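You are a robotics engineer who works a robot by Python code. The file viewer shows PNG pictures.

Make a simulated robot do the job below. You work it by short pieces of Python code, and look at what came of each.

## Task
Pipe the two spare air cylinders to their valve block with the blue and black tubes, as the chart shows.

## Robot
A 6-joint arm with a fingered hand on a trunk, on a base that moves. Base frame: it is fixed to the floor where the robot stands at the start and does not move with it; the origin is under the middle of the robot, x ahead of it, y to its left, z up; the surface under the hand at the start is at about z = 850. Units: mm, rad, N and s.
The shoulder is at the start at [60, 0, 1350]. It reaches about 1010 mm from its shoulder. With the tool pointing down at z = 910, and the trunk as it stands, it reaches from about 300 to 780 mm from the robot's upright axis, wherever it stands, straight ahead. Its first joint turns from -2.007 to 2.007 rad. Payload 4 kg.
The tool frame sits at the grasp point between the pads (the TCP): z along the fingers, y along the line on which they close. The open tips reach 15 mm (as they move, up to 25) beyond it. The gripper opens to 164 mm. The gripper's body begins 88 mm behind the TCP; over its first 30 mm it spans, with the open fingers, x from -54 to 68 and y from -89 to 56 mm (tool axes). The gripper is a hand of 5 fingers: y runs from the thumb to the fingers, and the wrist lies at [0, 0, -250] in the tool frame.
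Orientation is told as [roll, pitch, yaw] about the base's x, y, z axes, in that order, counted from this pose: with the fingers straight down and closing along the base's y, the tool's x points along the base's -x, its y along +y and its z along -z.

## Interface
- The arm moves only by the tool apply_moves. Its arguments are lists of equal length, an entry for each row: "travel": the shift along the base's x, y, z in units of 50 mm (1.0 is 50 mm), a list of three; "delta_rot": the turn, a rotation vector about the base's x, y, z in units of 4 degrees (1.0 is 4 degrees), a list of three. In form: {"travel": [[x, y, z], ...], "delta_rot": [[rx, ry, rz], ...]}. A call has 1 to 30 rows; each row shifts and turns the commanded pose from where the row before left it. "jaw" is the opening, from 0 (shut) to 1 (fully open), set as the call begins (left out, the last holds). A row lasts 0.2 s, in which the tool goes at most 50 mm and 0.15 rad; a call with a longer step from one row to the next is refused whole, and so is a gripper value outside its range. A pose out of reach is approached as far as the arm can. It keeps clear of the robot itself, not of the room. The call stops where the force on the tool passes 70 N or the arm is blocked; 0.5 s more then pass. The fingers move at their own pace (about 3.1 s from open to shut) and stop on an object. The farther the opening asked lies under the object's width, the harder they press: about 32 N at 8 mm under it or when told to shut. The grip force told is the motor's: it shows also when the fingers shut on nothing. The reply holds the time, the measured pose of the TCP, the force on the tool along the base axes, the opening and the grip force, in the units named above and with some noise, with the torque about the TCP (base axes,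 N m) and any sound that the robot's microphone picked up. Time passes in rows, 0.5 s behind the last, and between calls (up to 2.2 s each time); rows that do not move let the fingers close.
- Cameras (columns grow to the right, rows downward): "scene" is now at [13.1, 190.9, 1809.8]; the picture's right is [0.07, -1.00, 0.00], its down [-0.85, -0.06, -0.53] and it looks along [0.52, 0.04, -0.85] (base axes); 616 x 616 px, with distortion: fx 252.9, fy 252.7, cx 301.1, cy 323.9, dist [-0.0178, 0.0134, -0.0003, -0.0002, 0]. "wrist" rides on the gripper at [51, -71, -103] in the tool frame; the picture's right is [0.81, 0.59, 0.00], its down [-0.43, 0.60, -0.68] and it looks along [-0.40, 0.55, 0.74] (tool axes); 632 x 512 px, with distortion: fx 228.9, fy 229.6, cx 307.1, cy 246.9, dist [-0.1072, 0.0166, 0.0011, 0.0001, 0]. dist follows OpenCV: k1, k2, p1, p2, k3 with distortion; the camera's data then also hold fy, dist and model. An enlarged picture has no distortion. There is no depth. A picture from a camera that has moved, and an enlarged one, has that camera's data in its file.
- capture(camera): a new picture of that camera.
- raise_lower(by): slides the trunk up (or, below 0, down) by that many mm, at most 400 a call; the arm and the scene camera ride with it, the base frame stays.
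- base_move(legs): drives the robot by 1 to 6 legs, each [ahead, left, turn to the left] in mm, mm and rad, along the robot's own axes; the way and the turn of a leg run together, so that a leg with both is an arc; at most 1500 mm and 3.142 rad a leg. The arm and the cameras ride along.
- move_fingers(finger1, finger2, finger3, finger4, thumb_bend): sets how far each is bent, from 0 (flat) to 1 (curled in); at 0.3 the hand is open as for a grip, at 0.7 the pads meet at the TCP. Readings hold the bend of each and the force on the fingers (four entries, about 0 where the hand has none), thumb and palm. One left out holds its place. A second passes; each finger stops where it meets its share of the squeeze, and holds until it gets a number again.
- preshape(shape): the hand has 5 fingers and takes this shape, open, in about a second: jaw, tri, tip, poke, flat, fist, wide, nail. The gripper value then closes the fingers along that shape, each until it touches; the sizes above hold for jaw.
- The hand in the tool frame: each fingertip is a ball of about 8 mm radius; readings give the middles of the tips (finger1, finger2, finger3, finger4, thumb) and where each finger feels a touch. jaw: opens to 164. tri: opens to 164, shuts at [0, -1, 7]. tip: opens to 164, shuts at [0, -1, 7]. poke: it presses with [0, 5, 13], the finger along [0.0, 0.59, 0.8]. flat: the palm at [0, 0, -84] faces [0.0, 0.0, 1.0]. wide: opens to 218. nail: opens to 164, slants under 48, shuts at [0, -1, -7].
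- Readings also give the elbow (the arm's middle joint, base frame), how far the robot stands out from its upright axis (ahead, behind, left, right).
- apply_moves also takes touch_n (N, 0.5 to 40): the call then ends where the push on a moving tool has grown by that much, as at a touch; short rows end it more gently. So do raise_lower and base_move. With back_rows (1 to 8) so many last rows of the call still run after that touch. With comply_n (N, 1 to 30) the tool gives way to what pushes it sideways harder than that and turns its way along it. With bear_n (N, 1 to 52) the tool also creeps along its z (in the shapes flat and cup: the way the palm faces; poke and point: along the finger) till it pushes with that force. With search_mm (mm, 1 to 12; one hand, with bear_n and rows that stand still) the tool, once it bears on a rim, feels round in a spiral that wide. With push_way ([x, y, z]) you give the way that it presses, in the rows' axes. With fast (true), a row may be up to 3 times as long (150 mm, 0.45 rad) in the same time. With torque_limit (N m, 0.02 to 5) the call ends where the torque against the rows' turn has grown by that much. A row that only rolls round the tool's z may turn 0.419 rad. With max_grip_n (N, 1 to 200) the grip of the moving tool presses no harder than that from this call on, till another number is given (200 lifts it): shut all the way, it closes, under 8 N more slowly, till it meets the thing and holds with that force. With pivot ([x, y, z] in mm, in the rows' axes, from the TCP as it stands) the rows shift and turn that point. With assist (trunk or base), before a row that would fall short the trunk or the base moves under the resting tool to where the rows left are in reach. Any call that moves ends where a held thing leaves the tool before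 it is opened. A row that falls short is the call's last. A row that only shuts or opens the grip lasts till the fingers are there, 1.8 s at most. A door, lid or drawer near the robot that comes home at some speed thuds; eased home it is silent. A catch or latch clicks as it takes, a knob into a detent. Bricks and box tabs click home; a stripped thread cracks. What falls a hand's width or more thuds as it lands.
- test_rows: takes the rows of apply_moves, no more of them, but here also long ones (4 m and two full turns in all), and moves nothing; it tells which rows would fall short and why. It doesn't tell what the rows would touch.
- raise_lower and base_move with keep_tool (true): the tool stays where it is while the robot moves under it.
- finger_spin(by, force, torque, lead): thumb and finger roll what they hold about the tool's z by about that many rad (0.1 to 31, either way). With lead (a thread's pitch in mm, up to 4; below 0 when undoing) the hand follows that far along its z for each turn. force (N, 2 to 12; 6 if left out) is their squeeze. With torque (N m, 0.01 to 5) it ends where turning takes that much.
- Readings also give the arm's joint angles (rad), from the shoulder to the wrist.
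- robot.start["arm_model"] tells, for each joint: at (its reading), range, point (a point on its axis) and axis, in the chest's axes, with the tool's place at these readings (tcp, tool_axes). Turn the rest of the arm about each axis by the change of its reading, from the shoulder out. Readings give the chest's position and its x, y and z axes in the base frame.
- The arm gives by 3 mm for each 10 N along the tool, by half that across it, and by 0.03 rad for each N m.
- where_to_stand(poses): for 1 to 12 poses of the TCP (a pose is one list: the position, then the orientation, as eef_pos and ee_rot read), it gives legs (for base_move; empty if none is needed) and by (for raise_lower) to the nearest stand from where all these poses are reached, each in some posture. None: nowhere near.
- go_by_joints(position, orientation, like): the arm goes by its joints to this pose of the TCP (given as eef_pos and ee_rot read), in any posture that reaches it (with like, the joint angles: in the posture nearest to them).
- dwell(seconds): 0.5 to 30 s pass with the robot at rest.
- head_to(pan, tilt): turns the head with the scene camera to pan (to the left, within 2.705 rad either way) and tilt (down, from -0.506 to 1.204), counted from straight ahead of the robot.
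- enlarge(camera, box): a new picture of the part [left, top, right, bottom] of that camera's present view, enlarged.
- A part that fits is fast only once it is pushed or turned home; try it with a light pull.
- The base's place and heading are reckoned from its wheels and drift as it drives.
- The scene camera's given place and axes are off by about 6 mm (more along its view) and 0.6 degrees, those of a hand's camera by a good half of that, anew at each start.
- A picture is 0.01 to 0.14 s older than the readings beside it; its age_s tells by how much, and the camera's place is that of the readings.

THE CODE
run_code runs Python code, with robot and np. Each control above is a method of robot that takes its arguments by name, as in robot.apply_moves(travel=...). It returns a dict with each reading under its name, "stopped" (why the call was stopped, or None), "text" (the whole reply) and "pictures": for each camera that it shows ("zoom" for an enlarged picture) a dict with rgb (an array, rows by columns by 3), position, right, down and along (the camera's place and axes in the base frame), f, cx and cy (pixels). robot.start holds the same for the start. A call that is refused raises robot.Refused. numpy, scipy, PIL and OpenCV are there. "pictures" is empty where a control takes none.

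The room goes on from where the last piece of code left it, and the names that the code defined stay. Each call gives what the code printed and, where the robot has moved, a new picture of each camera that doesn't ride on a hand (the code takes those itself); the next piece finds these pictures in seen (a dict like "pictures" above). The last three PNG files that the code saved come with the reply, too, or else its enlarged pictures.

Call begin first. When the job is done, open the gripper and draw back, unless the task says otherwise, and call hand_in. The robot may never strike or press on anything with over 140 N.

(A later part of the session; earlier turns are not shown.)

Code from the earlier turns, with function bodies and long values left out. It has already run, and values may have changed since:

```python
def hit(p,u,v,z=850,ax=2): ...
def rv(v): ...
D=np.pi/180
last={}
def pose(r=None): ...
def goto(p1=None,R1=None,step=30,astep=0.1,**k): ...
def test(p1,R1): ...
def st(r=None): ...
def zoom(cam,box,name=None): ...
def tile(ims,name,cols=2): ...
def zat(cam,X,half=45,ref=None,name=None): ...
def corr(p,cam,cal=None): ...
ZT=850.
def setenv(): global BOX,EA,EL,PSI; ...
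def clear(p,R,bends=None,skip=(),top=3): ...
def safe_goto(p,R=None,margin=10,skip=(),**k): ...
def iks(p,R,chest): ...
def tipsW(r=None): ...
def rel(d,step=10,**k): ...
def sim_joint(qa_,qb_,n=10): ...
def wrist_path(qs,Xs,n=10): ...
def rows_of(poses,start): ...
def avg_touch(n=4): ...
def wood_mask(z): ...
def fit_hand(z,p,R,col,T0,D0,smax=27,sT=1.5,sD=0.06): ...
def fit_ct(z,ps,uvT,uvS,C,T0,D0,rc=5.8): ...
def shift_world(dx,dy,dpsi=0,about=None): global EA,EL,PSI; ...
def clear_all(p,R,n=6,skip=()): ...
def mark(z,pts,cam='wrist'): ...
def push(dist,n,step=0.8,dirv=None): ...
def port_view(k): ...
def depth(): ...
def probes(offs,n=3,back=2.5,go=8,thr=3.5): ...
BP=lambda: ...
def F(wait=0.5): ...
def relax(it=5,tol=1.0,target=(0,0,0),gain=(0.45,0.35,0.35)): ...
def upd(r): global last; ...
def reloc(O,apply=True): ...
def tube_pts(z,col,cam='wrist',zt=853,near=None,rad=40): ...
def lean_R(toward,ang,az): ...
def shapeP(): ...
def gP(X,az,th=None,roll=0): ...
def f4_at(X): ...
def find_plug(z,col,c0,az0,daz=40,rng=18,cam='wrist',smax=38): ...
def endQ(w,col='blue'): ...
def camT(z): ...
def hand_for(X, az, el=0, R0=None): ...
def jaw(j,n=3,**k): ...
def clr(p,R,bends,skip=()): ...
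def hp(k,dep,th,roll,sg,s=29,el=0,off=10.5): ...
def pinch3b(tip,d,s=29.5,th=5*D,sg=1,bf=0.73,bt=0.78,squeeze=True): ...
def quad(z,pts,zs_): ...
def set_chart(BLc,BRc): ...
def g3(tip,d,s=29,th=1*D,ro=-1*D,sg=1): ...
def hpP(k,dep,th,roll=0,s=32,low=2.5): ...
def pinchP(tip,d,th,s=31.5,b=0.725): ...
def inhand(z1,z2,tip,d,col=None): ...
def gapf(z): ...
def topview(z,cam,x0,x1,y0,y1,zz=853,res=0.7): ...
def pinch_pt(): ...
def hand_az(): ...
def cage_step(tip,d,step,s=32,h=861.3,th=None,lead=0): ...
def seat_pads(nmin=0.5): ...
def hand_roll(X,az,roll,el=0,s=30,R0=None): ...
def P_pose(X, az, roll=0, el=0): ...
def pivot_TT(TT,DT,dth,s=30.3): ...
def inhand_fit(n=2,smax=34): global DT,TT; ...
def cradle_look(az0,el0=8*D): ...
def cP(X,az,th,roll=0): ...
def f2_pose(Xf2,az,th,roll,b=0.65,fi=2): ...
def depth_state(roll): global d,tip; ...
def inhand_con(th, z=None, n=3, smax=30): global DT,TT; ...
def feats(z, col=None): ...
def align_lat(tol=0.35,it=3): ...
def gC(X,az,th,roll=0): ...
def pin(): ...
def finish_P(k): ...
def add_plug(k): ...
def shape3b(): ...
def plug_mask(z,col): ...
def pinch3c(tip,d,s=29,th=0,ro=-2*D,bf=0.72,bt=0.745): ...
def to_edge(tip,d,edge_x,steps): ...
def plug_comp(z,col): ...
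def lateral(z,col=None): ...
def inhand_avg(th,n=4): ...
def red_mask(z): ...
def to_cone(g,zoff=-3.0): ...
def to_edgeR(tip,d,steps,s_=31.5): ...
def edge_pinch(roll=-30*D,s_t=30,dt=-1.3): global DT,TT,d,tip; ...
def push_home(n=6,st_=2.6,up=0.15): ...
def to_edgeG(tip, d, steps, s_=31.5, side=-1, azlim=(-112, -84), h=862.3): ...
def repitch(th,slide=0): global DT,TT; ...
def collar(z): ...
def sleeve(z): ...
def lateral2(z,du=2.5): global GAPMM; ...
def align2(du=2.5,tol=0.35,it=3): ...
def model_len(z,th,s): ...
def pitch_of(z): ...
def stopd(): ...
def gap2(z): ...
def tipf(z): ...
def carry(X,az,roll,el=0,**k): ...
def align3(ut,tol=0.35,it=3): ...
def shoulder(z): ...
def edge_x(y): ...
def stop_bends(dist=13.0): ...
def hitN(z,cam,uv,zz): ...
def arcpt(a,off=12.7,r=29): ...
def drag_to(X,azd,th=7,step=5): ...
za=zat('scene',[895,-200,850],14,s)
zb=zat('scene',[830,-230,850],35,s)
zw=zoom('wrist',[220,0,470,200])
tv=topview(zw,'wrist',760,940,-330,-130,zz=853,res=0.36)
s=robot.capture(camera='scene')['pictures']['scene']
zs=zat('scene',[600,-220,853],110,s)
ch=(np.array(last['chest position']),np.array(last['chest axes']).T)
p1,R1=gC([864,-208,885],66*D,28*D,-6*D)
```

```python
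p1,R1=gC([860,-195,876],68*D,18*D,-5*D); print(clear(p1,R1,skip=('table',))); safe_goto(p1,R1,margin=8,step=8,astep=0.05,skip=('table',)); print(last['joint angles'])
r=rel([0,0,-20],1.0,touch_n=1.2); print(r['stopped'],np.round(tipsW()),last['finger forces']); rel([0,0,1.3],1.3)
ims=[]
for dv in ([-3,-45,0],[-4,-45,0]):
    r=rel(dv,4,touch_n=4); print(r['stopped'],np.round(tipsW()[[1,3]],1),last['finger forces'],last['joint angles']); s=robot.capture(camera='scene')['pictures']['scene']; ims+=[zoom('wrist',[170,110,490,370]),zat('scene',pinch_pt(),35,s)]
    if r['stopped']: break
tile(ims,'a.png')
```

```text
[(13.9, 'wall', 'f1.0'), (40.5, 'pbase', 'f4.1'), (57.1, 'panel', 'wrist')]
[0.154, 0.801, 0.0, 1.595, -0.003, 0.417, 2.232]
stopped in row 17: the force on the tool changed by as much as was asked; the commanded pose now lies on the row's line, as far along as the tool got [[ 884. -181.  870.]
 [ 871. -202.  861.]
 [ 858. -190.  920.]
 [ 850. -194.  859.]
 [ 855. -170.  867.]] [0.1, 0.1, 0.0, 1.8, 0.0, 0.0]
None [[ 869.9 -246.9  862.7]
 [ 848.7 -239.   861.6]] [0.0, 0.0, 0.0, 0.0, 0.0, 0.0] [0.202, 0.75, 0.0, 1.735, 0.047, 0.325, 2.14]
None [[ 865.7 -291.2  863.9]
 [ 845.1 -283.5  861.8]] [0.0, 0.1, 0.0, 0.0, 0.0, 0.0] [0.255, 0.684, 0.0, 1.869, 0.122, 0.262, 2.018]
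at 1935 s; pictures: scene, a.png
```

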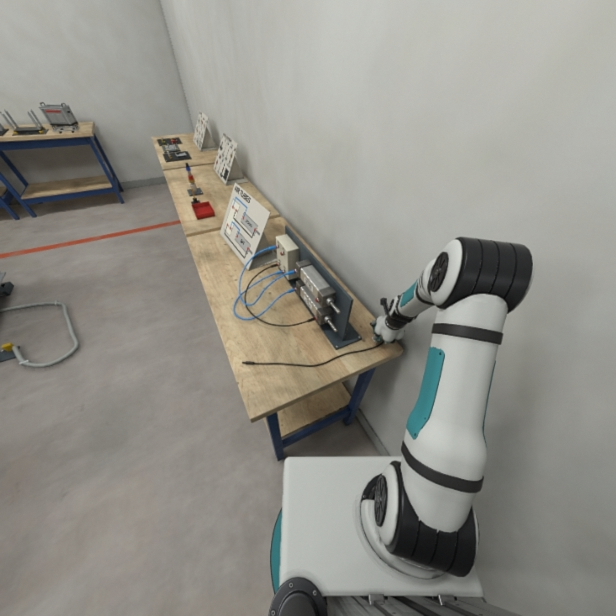

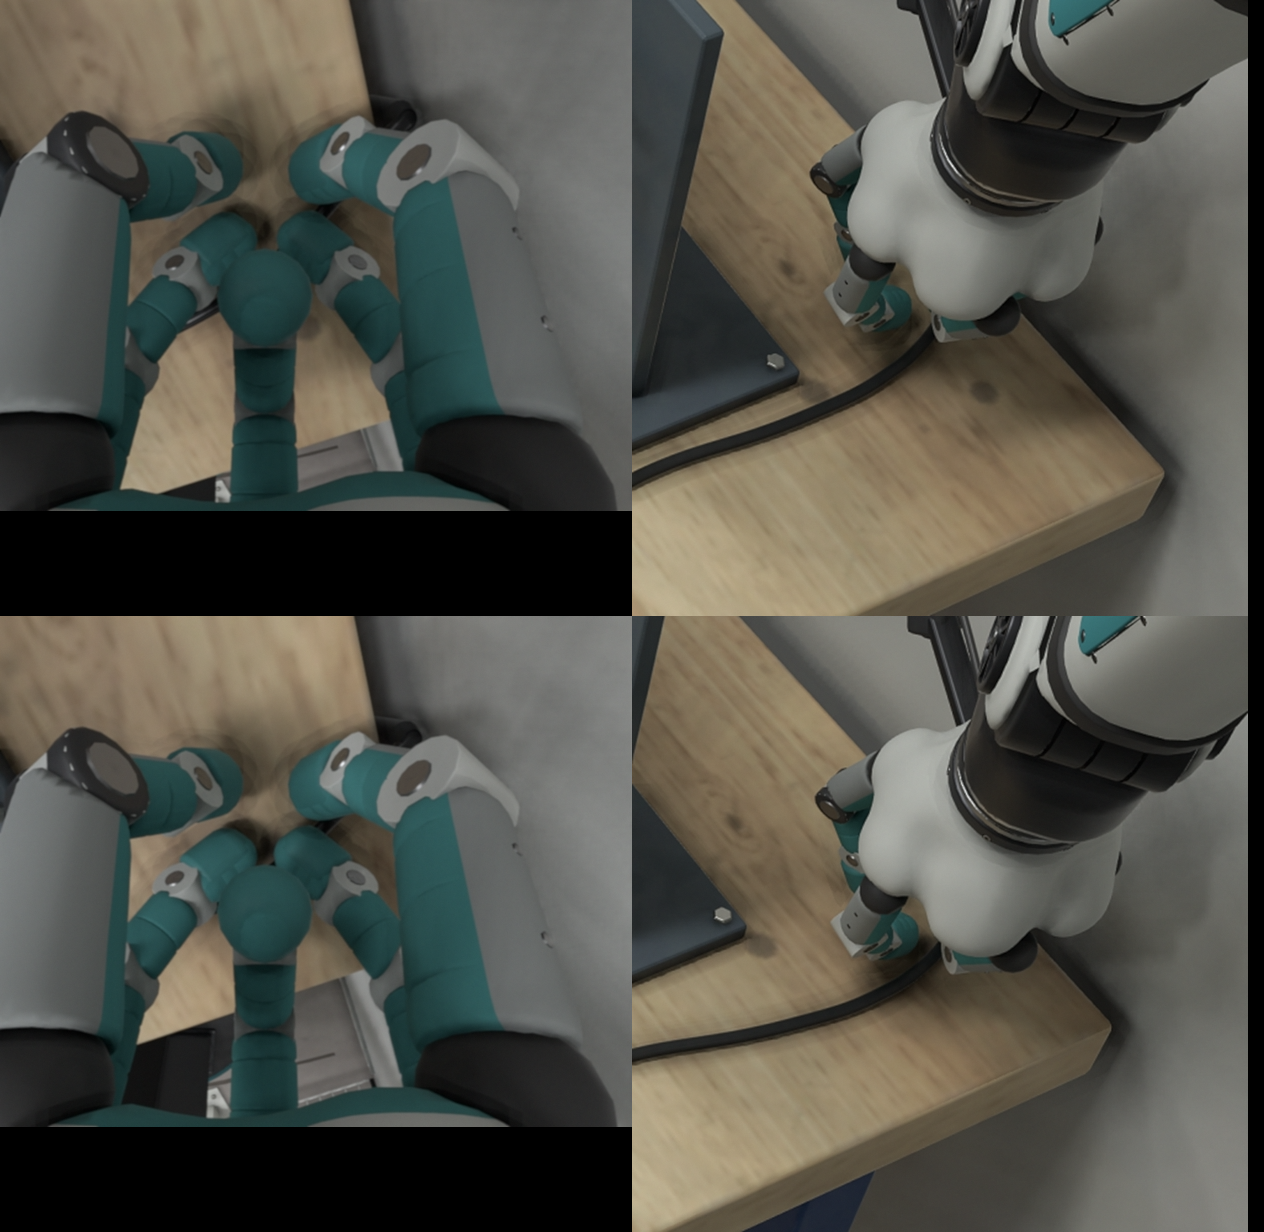

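```python
rel([0,8,0],4); rel([-6,0,28],6)
upd(robot.move_fingers(finger2=0.685,finger4=0.685,finger1=0.66,thumb_bend=0.66))
ch=(np.array(last['chest position']),np.array(last['chest axes']).T)
for az,th,ro in ((65,45,-8),(70,48,-8),(60,45,-4),(75,45,-12)):
  for X in ([886,-245,861],[876,-375,861]):
    p1,R1=gC(X,az*D,th*D,ro*D); print(az,th,ro,clear(p1,R1,skip=('table',))[:2],clear(p1,R1,skip=[k for k in BOX if k!='table'])[:1],np.round(iks(p1,R1,ch),2).tolist())
p1,R1=gC([835,-310,930],70*D,25*D,-8*D); safe_goto(p1,R1,margin=8,step=15); st()
zw=zoom('wrist',[250,40,500,240]); tv=topview(zw,'wrist',780,940,-380,-190,zz=853,res=0.33)
tile([zw,tv],'a.png')
```

```text
65 45 -8 [(2.5, 'wall', 'f2.0'), (41.4, 'pbase', 'f4.0')] [(-1.0, 'table', 'f4.2')] [[0.29, 0.77, 1.98, -0.39, -0.41, 2.52], [0.29, 0.77, 1.98, 2.75, 0.41, -0.62]]
65 45 -8 [(6.6, 'wall', 'f2.0'), (127.8, 'pbase', 'f5.1')] [(5.5, 'table', 'f4.2')] [[0.52, 0.66, 2.25, -0.58, -0.6, 2.49], [0.52, 0.66, 2.25, 2.56, 0.6, -0.65]]
70 48 -8 [(-1.9, 'wall', 'f2.0'), (44.2, 'pbase', 'f4.0')] [(-1.0, 'table', 'f4.2')] [[0.34, 0.79, 1.98, -0.57, -0.51, 2.6], [0.34, 0.79, 1.98, 2.57, 0.51, -0.55]]
70 48 -8 [(2.3, 'wall', 'f2.0'), (129.2, 'pbase', 'f5.1')] [(6.1, 'table', 'f4.2')] [[0.58, 0.69, 2.24, -0.74, -0.68, 2.52], [0.58, 0.69, 2.24, 2.4, 0.68, -0.63]]
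60 45 -4 [(2.6, 'wall', 'f1.0'), (41.2, 'pbase', 'f4.0')] [(-0.2, 'table', 'f4.2')] [[0.29, 0.76, 1.98, -0.35, -0.4, 2.6], [0.28, 0.76, 1.98, 2.79, 0.4, -0.54]]
60 45 -4 [(6.7, 'wall', 'f1.0'), (129.5, 'pbase', 'f5.1')] [(5.1, 'table', 'f4.2')] [[0.51, 0.66, 2.26, -0.55, -0.58, 2.58], [0.51, 0.66, 2.25, 2.6, 0.58, -0.56]]
75 45 -12 [(-4.1, 'wall', 'f2.0'), (46.3, 'pbase', 'f4.0')] [(-1.7, 'table', 'f4.2')] [[0.33, 0.78, 1.96, -0.63, -0.45, 2.55], [0.33, 0.78, 1.96, 2.51, 0.45, -0.59]]
75 45 -12 [(0.0, 'wall', 'f2.0'), (127.3, 'pbase', 'f5.1')] [(6.8, 'table', 'f4.2')] [[0.57, 0.68, 2.23, -0.77, -0.62, 2.45], [0.57, 0.68, 2.23, 2.37, 0.62, -0.69]]
pos [833.4, -309.4, 935.2] rot [-0.275, 0.363, -2.89] F [-0.3, 0.1, -0.3] op 4.1 g 0.0 ff [0.1, 0.2, 0.0, 0.0, 0.1, 0.0] q [0.262, 0.456, 0.0, 2.084, 0.319, 0.157, 1.777]
at 1939 s; pictures: scene, a.png
```

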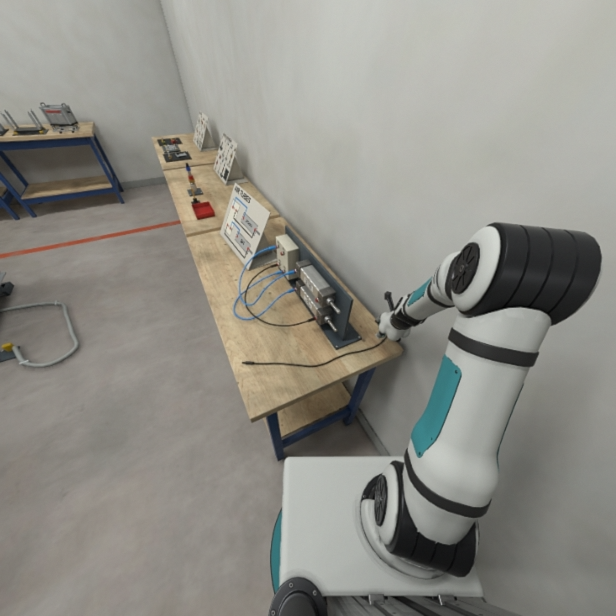

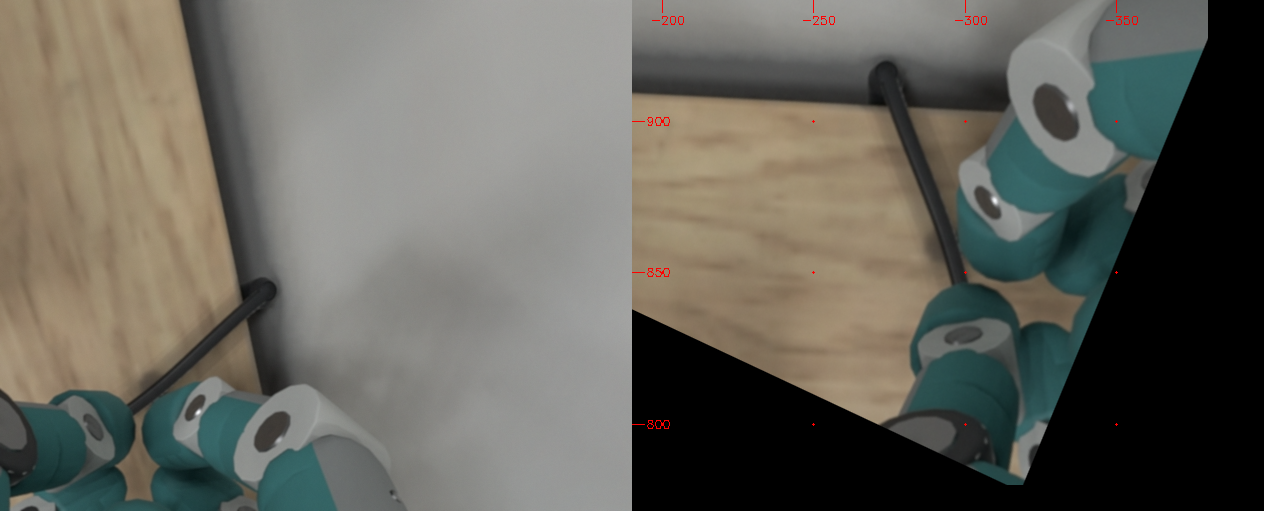

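```python
safe_goto(*gC([845,-300,925],85*D,35*D,-7*D),margin=8,step=8,astep=0.04); safe_goto(*gC([860,-275,900],78*D,43*D,-7*D),margin=6,step=8,astep=0.04); print(last['joint angles'])
p1,R1=gC([882,-256,880],67*D,44*D,-6*D); print(clear(p1,R1)); r=safe_goto(p1,R1,margin=3,step=4,astep=0.04,touch_n=4); print(last['joint angles'],np.round(tipsW()))
ims=[zoom('wrist',[200,90,480,320])]
if r is not None and not r['stopped']:
    r=rel([0,0,-24],1.0,touch_n=1.2); print(r['stopped'],np.round(tipsW()),last['finger forces']); rel([0,0,1.0],1)
    if tipsW()[3][2]<863.5:
      for dv in ([-2.3,-40,0],[-2.3,-40,0]):
        r=rel(dv,4,touch_n=4); print(r['stopped'],np.round(tipsW()[[1,3]],1),last['finger forces'],last['joint angles']); ims+=[zoom('wrist',[200,90,480,320])]
        if r['stopped']: break
s=robot.capture(camera='scene')['pictures']['scene']
tile(ims+[zat('scene',[800,-320,860],50,s)],'a.png')
```

```text
[0.386, 0.627, 0.0, 2.07, 2.108, 0.433, -0.236]
[(3.2, 'wall', 'f2.0'), (18.4, 'table', 'f4.2'), (53.6, 'pbase', 'f4.0')]
[0.323, 0.7, 0.0, 2.011, 2.532, 0.377, -0.428] [[ 894. -249.  890.]
 [ 892. -261.  879.]
 [ 869. -273.  934.]
 [ 871. -252.  878.]
 [ 877. -241.  889.]]
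stopped in row 22: the force on the tool changed by as much as was asked; the commanded pose now lies on the row's line, as far along as the tool got [[ 893. -250.  873.]
 [ 891. -262.  862.]
 [ 868. -274.  917.]
 [ 871. -254.  859.]
 [ 876. -242.  872.]] [0.0, 0.1, 0.0, 3.0, 0.1, 0.0]
None [[ 889.4 -300.8  863. ]
 [ 869.2 -293.7  861.3]] [0.0, 0.0, 0.0, 0.0, 0.1, 0.0] [0.386, 0.707, 0.0, 2.087, 2.538, 0.459, -0.496]
None [[ 886.2 -340.2  861.8]
 [ 866.  -333.1  860.1]] [0.0, 0.0, 0.0, 0.0, 0.0, 0.0] [0.459, 0.675, 0.0, 2.166, 2.487, 0.513, -0.518]
at 1956 s; pictures: scene, a.png
```

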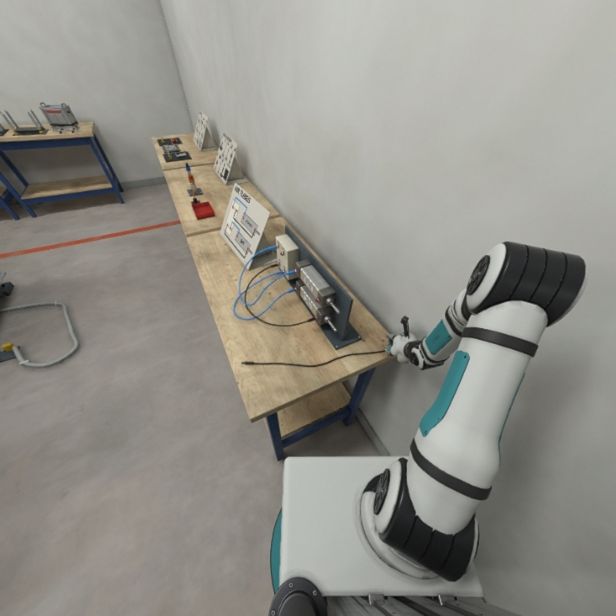

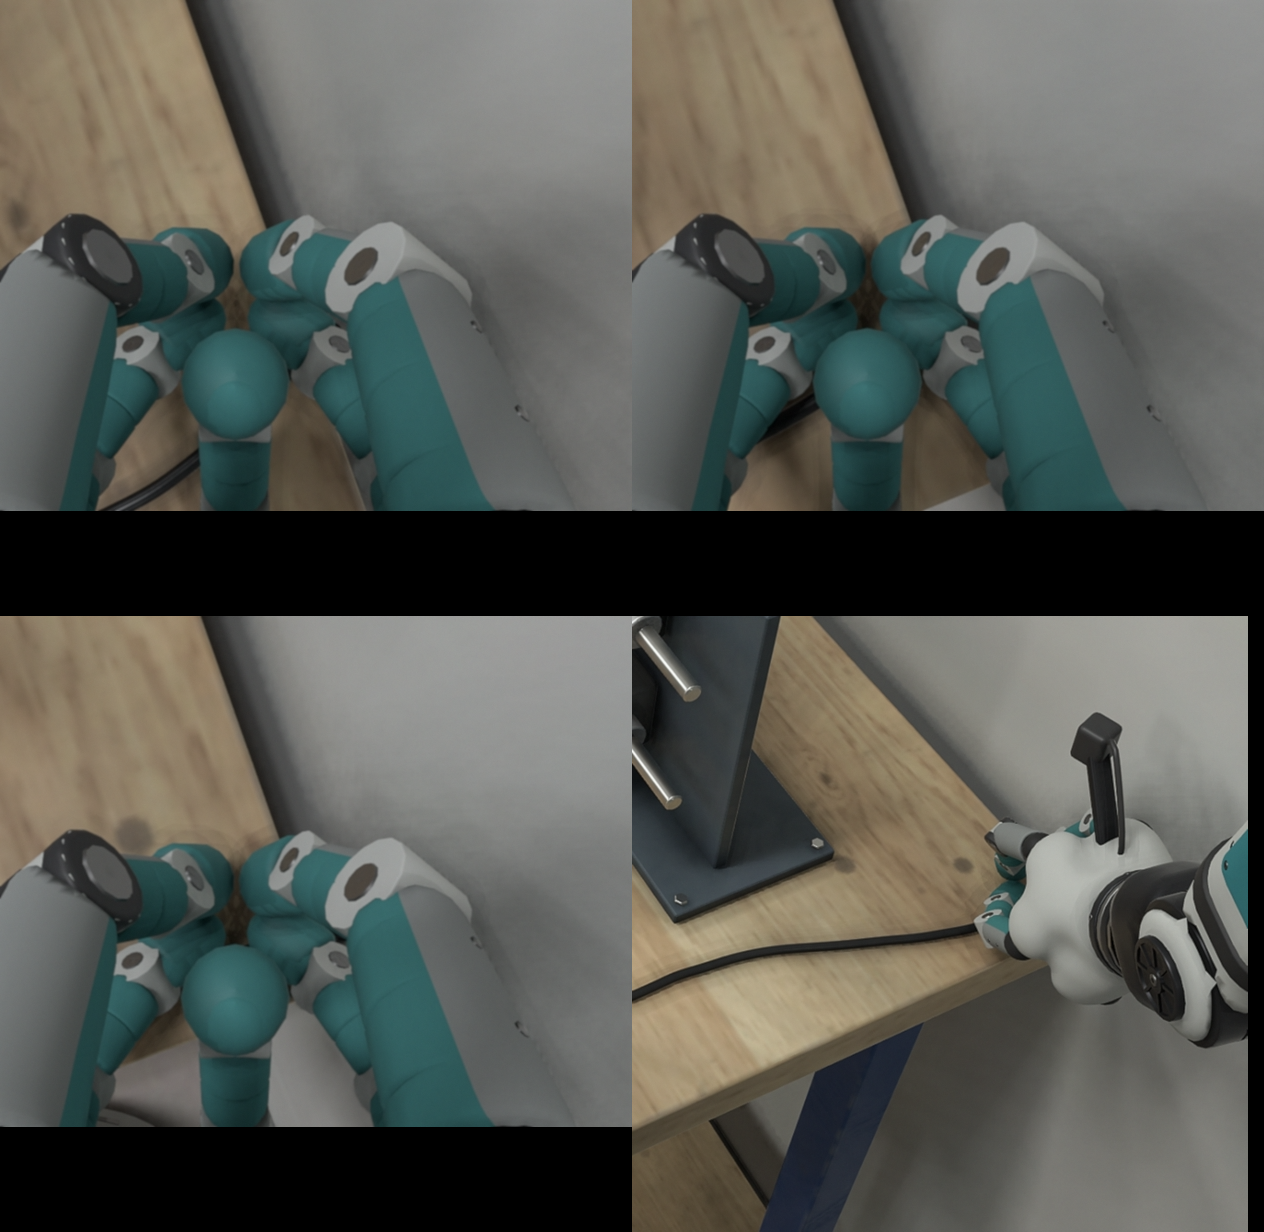

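```python
r=rel([-1.5,-23,0],3,touch_n=4); print(r['stopped'],np.round(tipsW()[[1,3]],1),last['finger forces'])
rel([-2,3,12],3); rel([-15,0,20],6)
safe_goto(*gC([825,-400,950],80*D,40*D,-8*D),margin=8,step=12,astep=0.05); st()
zw=zoom('wrist',[250,40,500,240]); tv=topview(zw,'wrist',780,940,-420,-240,zz=853,res=0.33)
s=robot.capture(camera='scene')['pictures']['scene']
tile([zw,tv,zat('scene',[800,-320,860],50,s)],'a.png')
```

```text
None [[ 884.8 -363.3  861.6]
 [ 864.3 -354.9  859.5]] [0.0, 0.1, 0.1, 0.0, 0.0, 0.0]
   >> ['heard: thud, thud, thud']
pos [824.2, -401.6, 956.5] rot [-0.527, 0.515, -2.781] F [-0.2, -0.3, 0.0] op 4.1 g 0.0 ff [0.0, 0.0, 0.0, 0.0, 0.1, 0.0] q [0.579, 0.323, 0.0, 2.386, 1.854, 0.476, -0.185]
at 1963 s; pictures: scene, a.png
```

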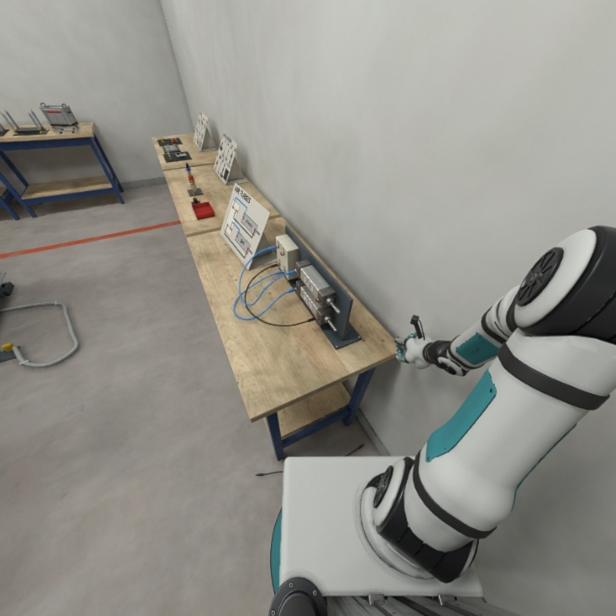

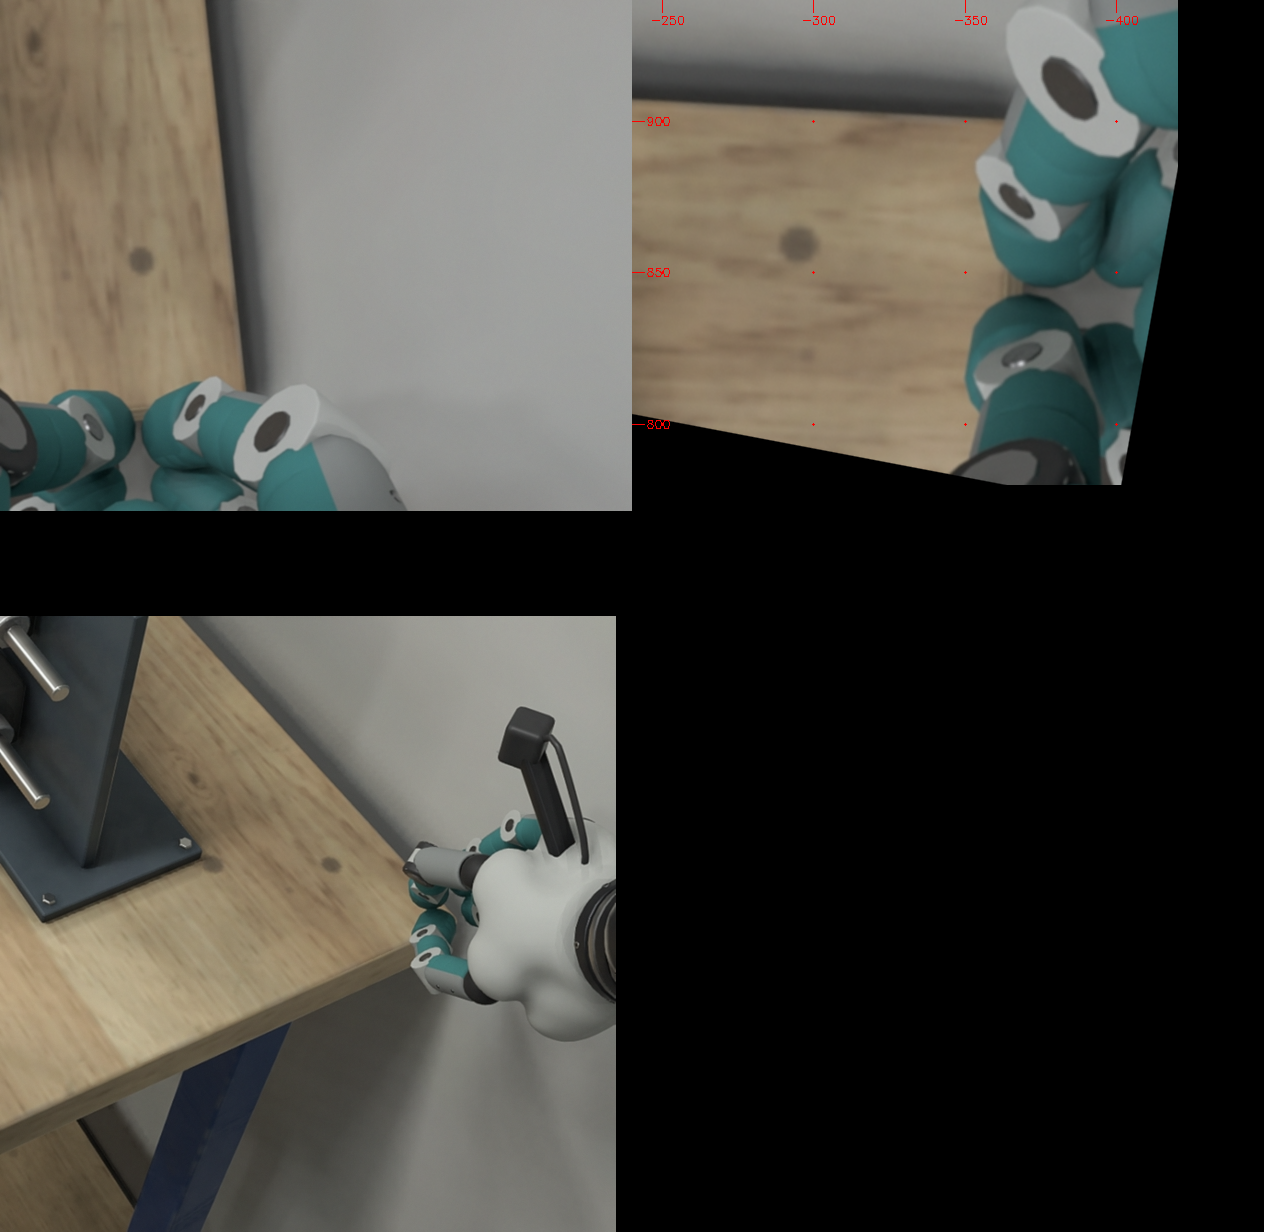

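```python
s=robot.capture(camera='scene')['pictures']['scene']
z=zoom('scene',[235,400,385,550]); c=corr(s,'scene')
print(np.round(hit(c,258,475,6)),np.round(hit(c,363,445,6)),last['robot x, y, heading'],last['trunk travel left (down, up)'],last['chest position'])
upd(robot.move_fingers(finger2=0.55,finger4=0.55,finger1=0.5,thumb_bend=0.5))
safe_goto(*gC([700,-380,1000],110*D,40*D,0),margin=8,step=25,astep=0.1); safe_goto(*gC([560,-330,1000],150*D,42*D,0),margin=8,step=25,astep=0.1); st()
w=robot.capture(camera='wrist')['pictures']['wrist']
tile([z,w],'a.png')
```

```text
[ 210. -299.    6.] [ 832. -457.    6.] [426.5, -782.1, 1.07] [-701.0, 289.0] [427.9, -778.4, 1173.2]
pos [565.1, -331.1, 1004.5] rot [-0.635, 0.405, -1.596] F [0.4, 0.4, 0.0] op 42.4 g 0.1 ff [0.0, 0.0, 0.0, 0.0, 0.0, 0.0] q [0.188, 0.286, 0.0, 2.248, 0.913, 0.997, 0.106]
at 1968 s; pictures: scene, a.png
```

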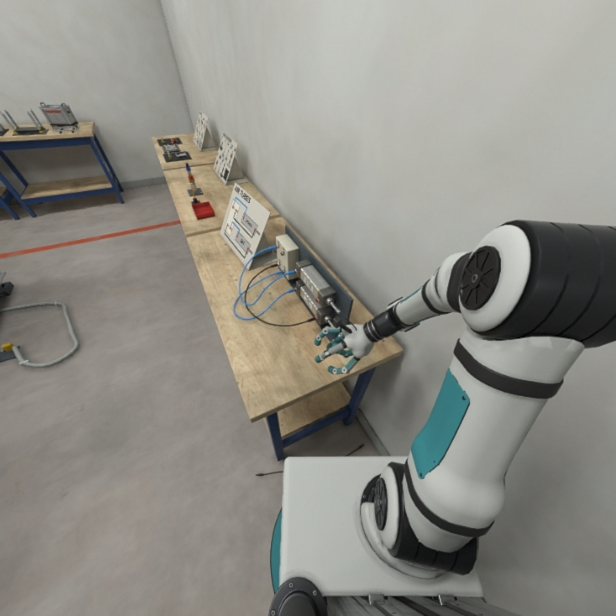

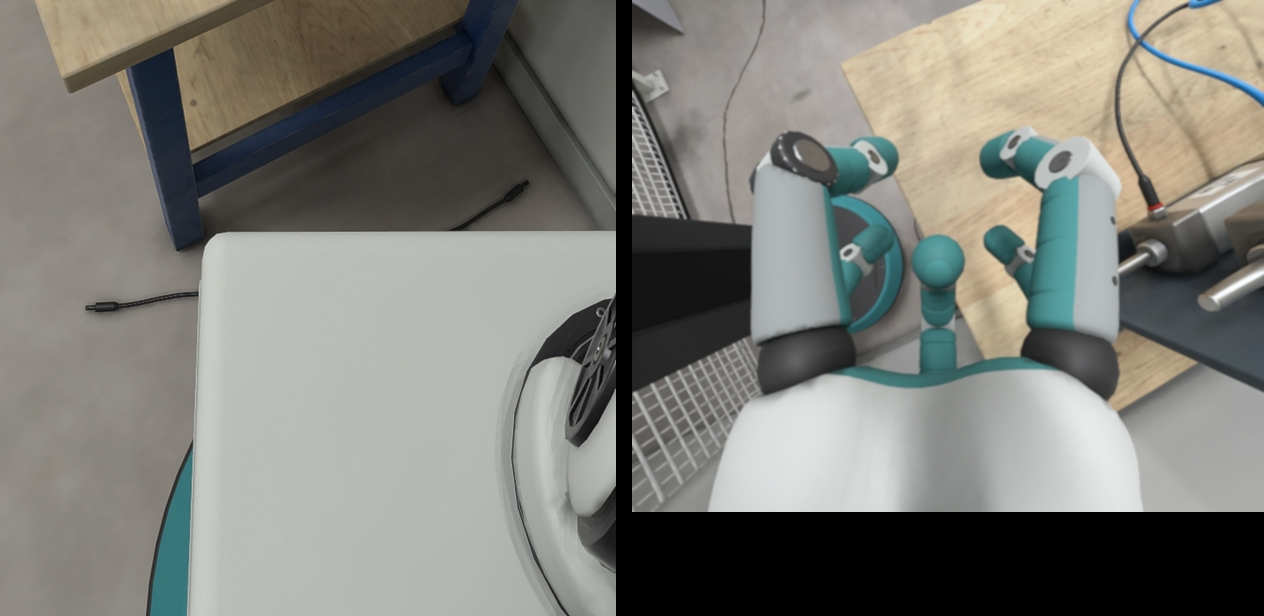

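```python
def drive(X,Y,H=None):
    x,y,h=last['robot x, y, heading']; dv=rv([0,0,-h])@np.array([X-x,Y-y,0]); legs=[[float(dv[0]),float(dv[1]),0]]
    if H is not None and abs(H-h)>0.01: legs.append([0,0,float(H-h)])
    upd(robot.base_move(legs=legs)); print(last['stopped'],last['robot x, y, heading'])
drive(426,-860); drive(-130,-860); st()
upd(robot.head_to(pan=-0.35,tilt=0.95))
s=robot.capture(camera='scene')['pictures']['scene']
z=zat('scene',[450,-380,0],75,s); tv=topview(z,'scene',100,950,-620,-180,zz=3,res=1.2)
tile([z,tv],'a.png')
```

```text
None [429.7, -858.3, 1.077]
None [-137.6, -857.5, 1.073]
pos [-2.7, -407.5, 1006.0] rot [-0.637, 0.406, -1.6] F [0.1, -0.6, -0.4] op 42.4 g 0.1 ff [0.0, 0.0, 0.0, 0.0, 0.0, 0.0] q [0.187, 0.286, 0.0, 2.248, 0.916, 0.997, 0.106]
at 1974 s; pictures: scene, a.png
```

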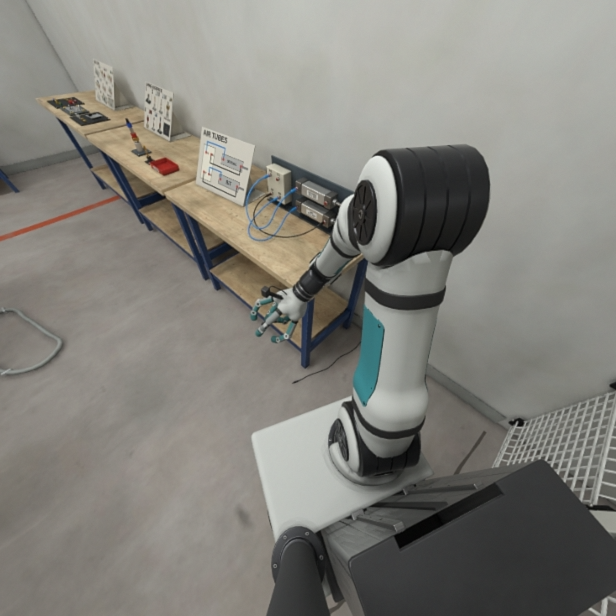

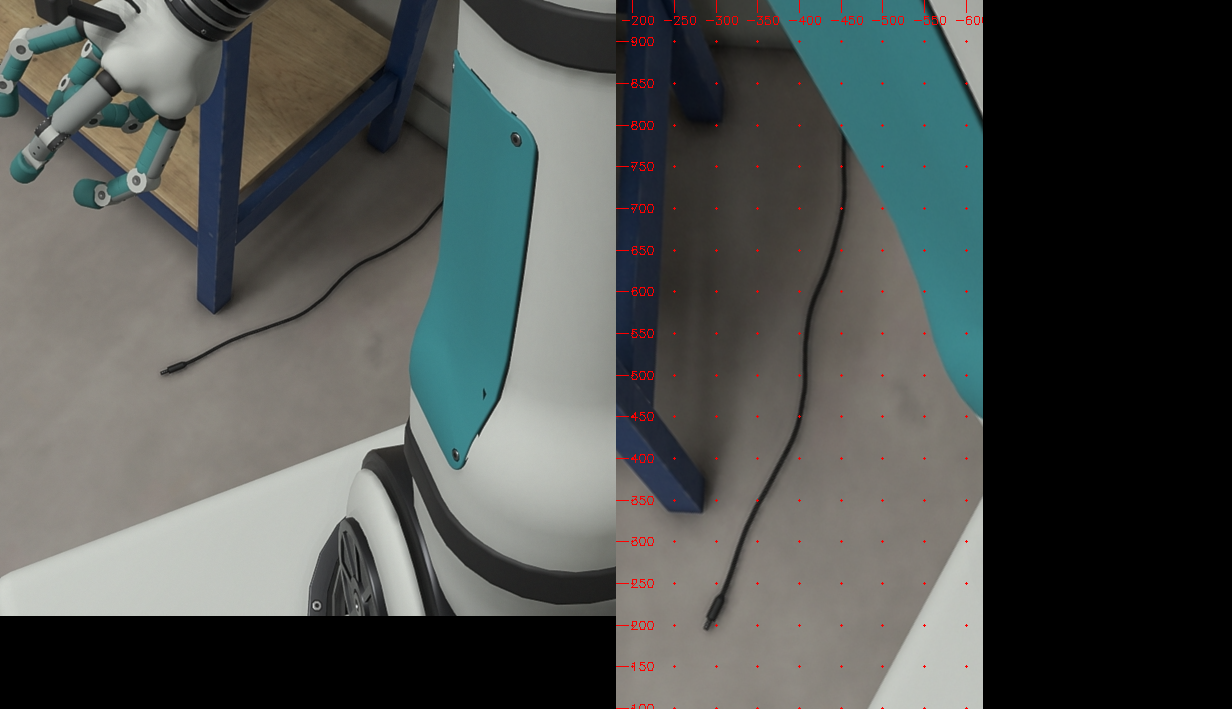

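```python
print(ZT)
Rb=np.array([EA,EL,[0,0,1]]).T
BOX['floor']=(np.array([0,0,-50.]),np.eye(3),np.array([3000,3000,50.])); BOX['leg']=(np.array([360,-260,405.]),Rb,np.array([30,30,405.])); BOX['shelf']=(np.array([620,240,190.]),Rb,np.array([270,530,50.]))
safe_goto(*gC([20,-400,1000],150*D,5*D,0),step=25,astep=0.12)
upd(robot.raise_lower(by=-300)); upd(robot.raise_lower(by=-260)); st()
upd(robot.preshape(shape='nail')); print(last['fingertips'],last['opening'],last['bend'])
w0=robot.capture(camera='wrist')['pictures']['wrist']
r=upd(robot.apply_moves(travel=[[0,0,0]]*10,delta_rot=[[0,0,0]]*10,jaw=0.14)); print(last['fingertips'],last['opening'],last['bend'])
upd(robot.dwell(seconds=1.5)); print(last['fingertips'],last['opening'],last['bend'])
w1=robot.capture(camera='wrist')['pictures']['wrist']; s=robot.capture(camera='scene')['pictures']['scene']
tile([w0,w1,zat('scene',pose()[0],45,s)],'a.png')
```

```text
850.0
pos [19.5, -398.8, 445.2] rot [-0.072, 0.048, -1.464] F [-0.8, 0.6, 0.3] op 42.4 g 0.1 ff [0.0, 0.0, 0.1, 0.1, 0.0, 0.0] q [-0.136, 0.187, 0.0, 2.164, 0.124, 0.78, 1.014] 
[[109.2, -34.7, -7.8], [51.9, 72.0, 6.8], [-49.9, 68.9, 8.5], [-107.7, -34.9, -5.2], [-0.5, -88.6, 6.7]] 153.0 [0.1, 0.31, 0.32, 0.12, 0.33]
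[[112.9, -37.6, -11.1], [10.9, 14.4, -6.3], [-10.9, 16.1, -7.3], [-113.1, -35.7, -10.8], [-0.2, -20.3, -7.1]] 22.4 [0.0, 0.71, 0.7, 0.0, 0.58]
[[112.9, -37.6, -11.1], [10.9, 14.4, -6.3], [-10.9, 16.1, -7.3], [-113.1, -35.7, -10.8], [-0.2, -20.3, -7.1]] 22.4 [0.0, 0.71, 0.7, 0.0, 0.58]
at 1991 s; pictures: scene, a.png
```

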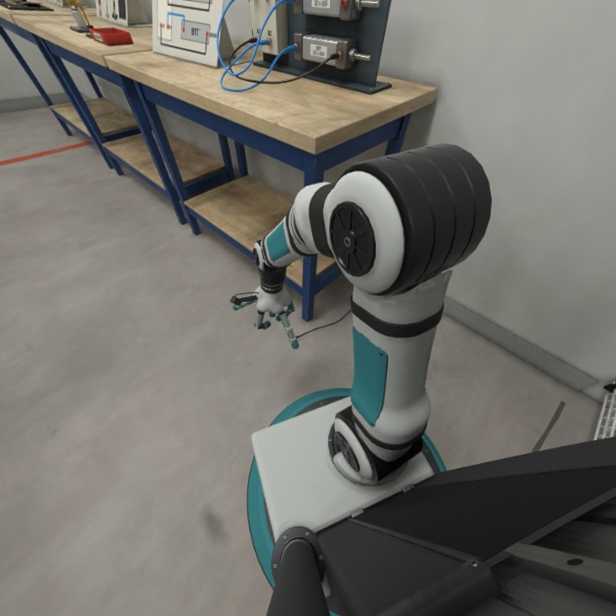

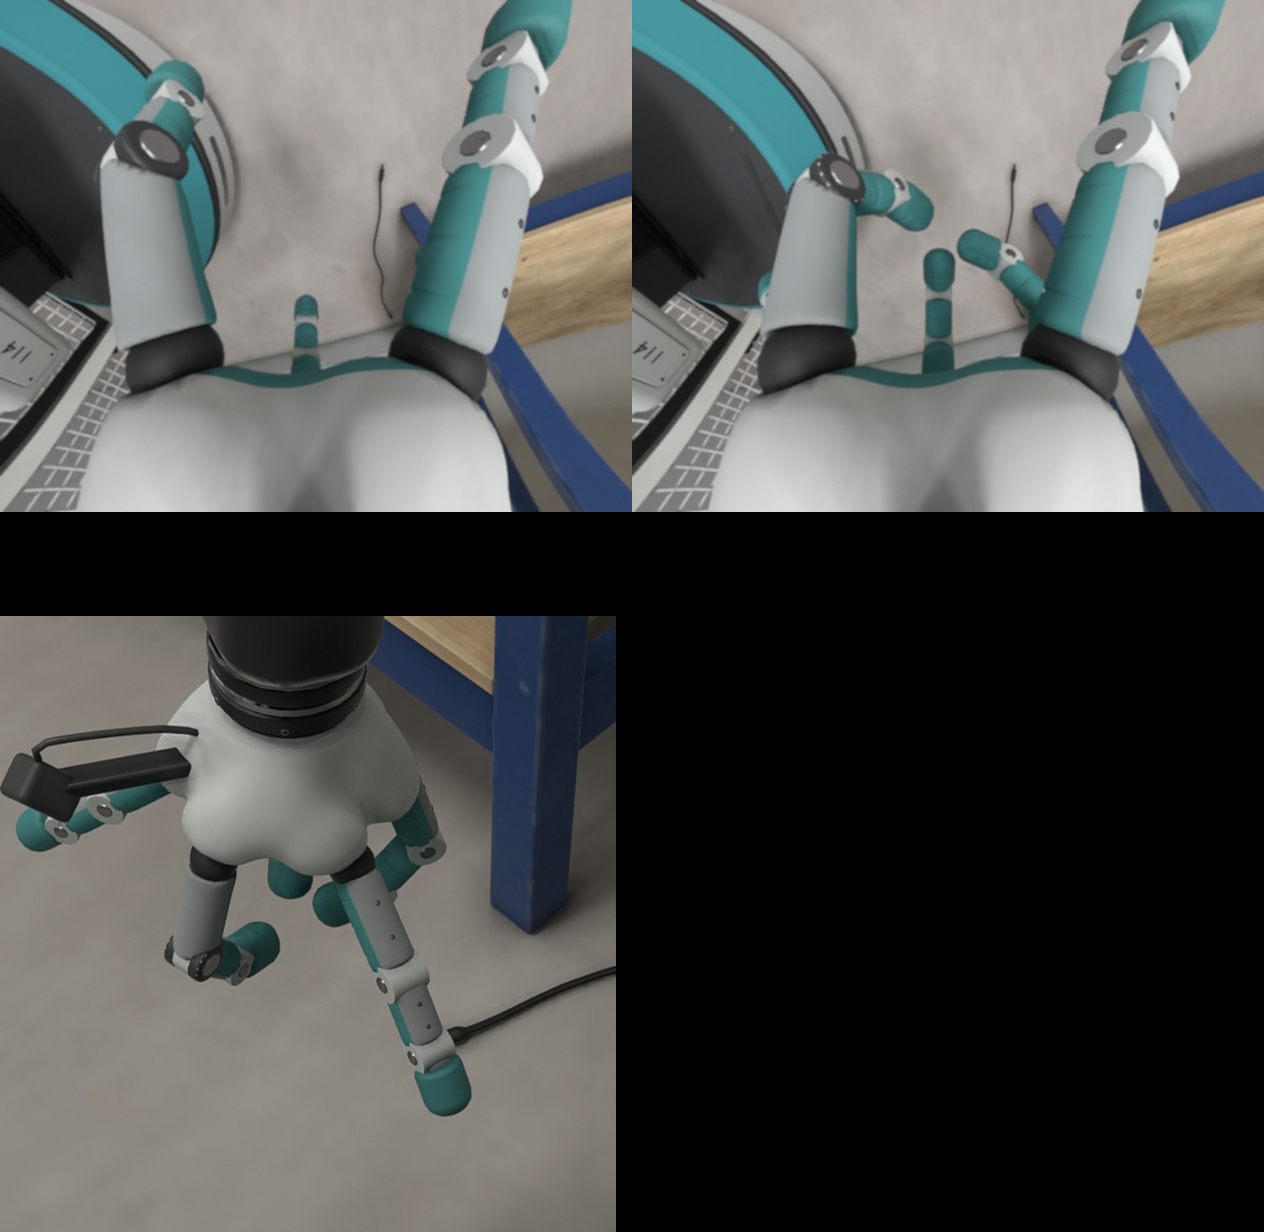

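```python
ZT=0.0
def Rnail(az):
    x=np.array([np.cos(az),np.sin(az),0]); z=np.array([0,0,-1.]); return np.array([x,np.cross(z,x),z]).T
NB=[0.0,0.66,0.66,0.0,0.62]
p1=np.array([218,-298,110.]); R1=Rnail(155*D); print(clr(p1,R1,NB),clr(p1-[0,0,105],R1,NB,skip=('floor',)),test(p1,R1))
goto(np.array([120,-350,260.]),Rnail(130*D),step=25); goto(p1,R1,step=15); st(); print(last['elbow'])
w=robot.capture(camera='wrist')['pictures']['wrist']; z=zat('wrist',[218,-298,6],45,w)
s=robot.capture(camera='scene')['pictures']['scene']; zs=zat('scene',[218,-298,40],35,s)
tile([w,z,zs],'a.png')
```

```text
(48.4, 'shelf', 'f3.0') (49.8, 'shelf', 'body') every row is in reach
fingertips at the last pose, as now bent (base frame): [[98.0, -283.0, 121.0], [213.0, -279.0, 117.0], [233.0, -287.0, 117.0], [303.0, -378.0, 120.0], [208.0, -315.0, 117.0]]
pos [218.2, -298.6, 109.2] rot [-0.002, 0.002, -0.436] F [-0.2, -0.1, -0.6] op 22.4 g 0.0 ff [0.0, 0.0, 0.0, 0.0, 0.1, 0.0] q [0.08, 1.272, 0.0, 1.3, 0.003, 0.567, -0.145] 
[80.7, -510.7, 680.3]
at 1996 s; pictures: scene, a.png
```

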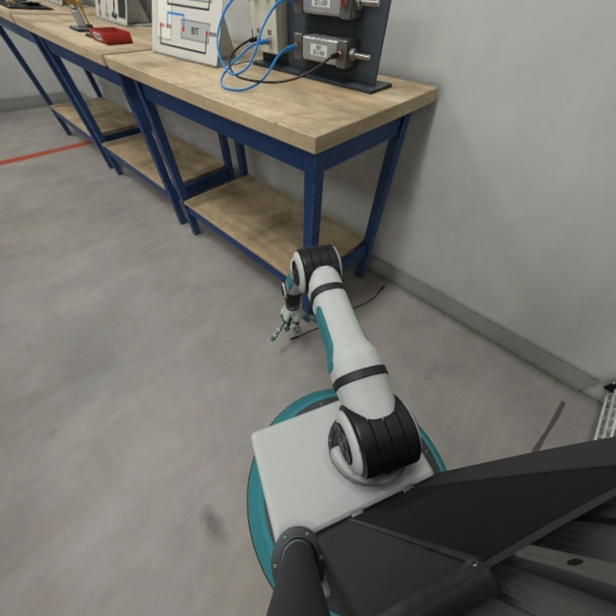

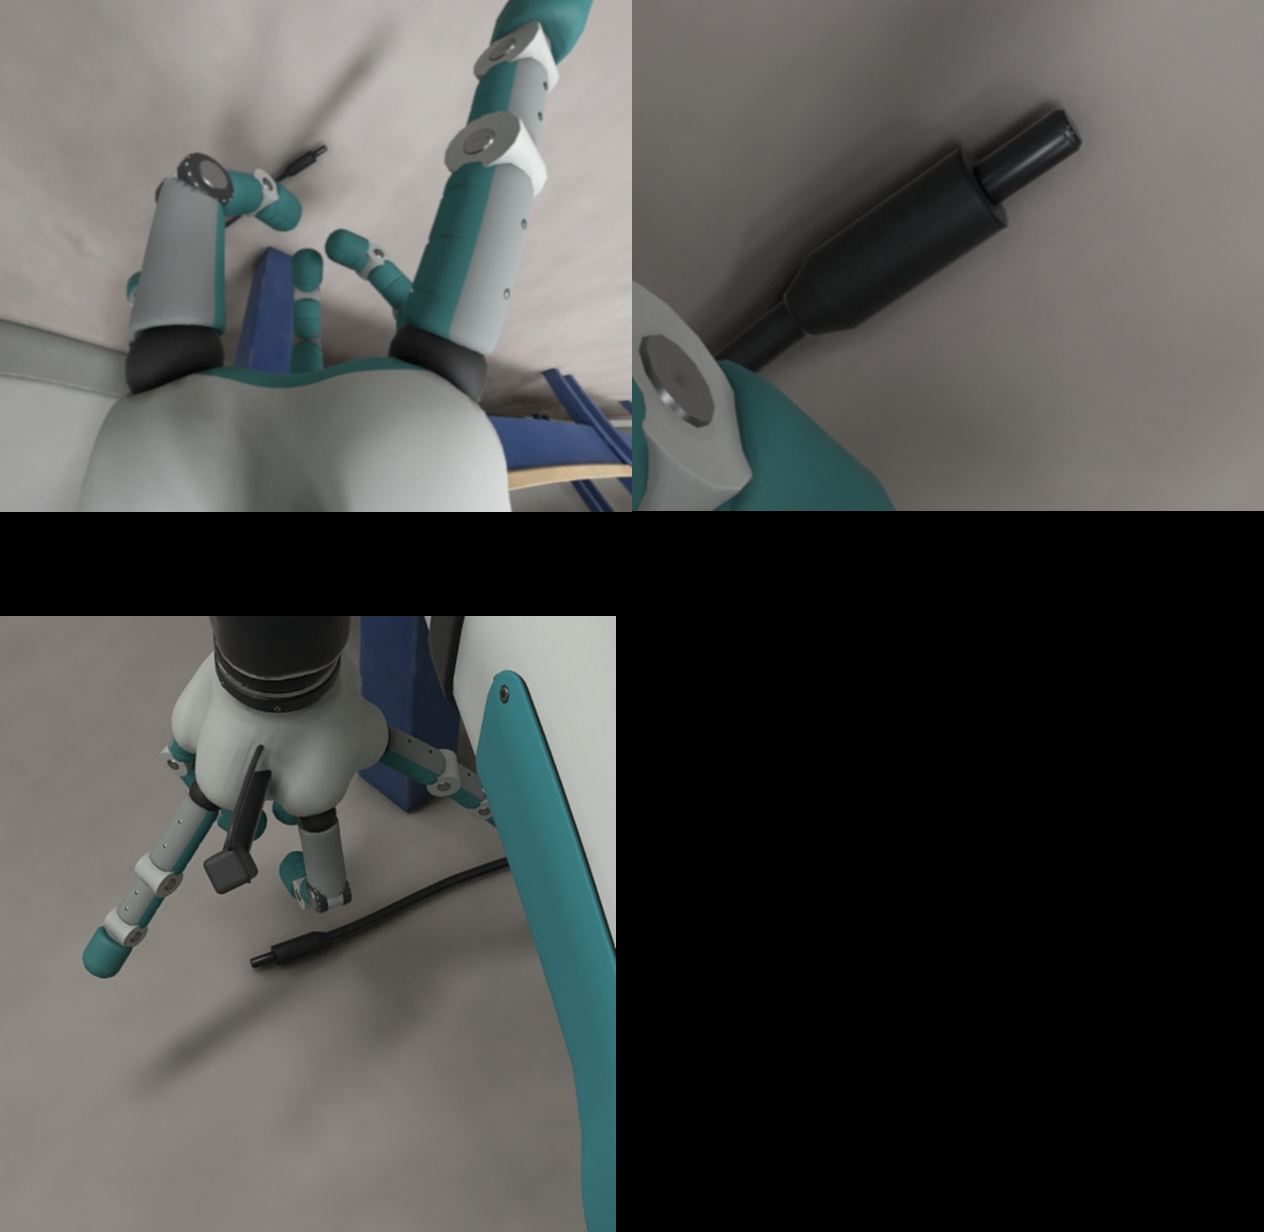

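```python
import inspect
w=robot.capture(camera='wrist')['pictures']['wrist']
z=zat('wrist',[218,-298,6],half=60,ref=w)
zs=zat('scene',[218,-298,6],half=40)
tip,d,ims=find_plug(z,'black',[218,-298,6],155*D)
print(tip,d)
st()
tile([w,ims[0],zs],'a.png')
```

```text
search score 1.03 plug tip [ 213.3 -291.7    6. ] az -166.7 el 0.0 med res 2.37 n 59
[ 213.3 -291.7    6. ] [-1.  -0.2  0. ]
pos [218.2, -298.6, 109.2] rot [-0.002, 0.002, -0.436] F [-0.2, -0.1, -0.6] op 22.4 g 0.0 ff [0.0, 0.0, 0.0, 0.0, 0.1, 0.0] q [0.08, 1.272, 0.0, 1.3, 0.003, 0.567, -0.145]
at 1996 s; pictures: a.png
```

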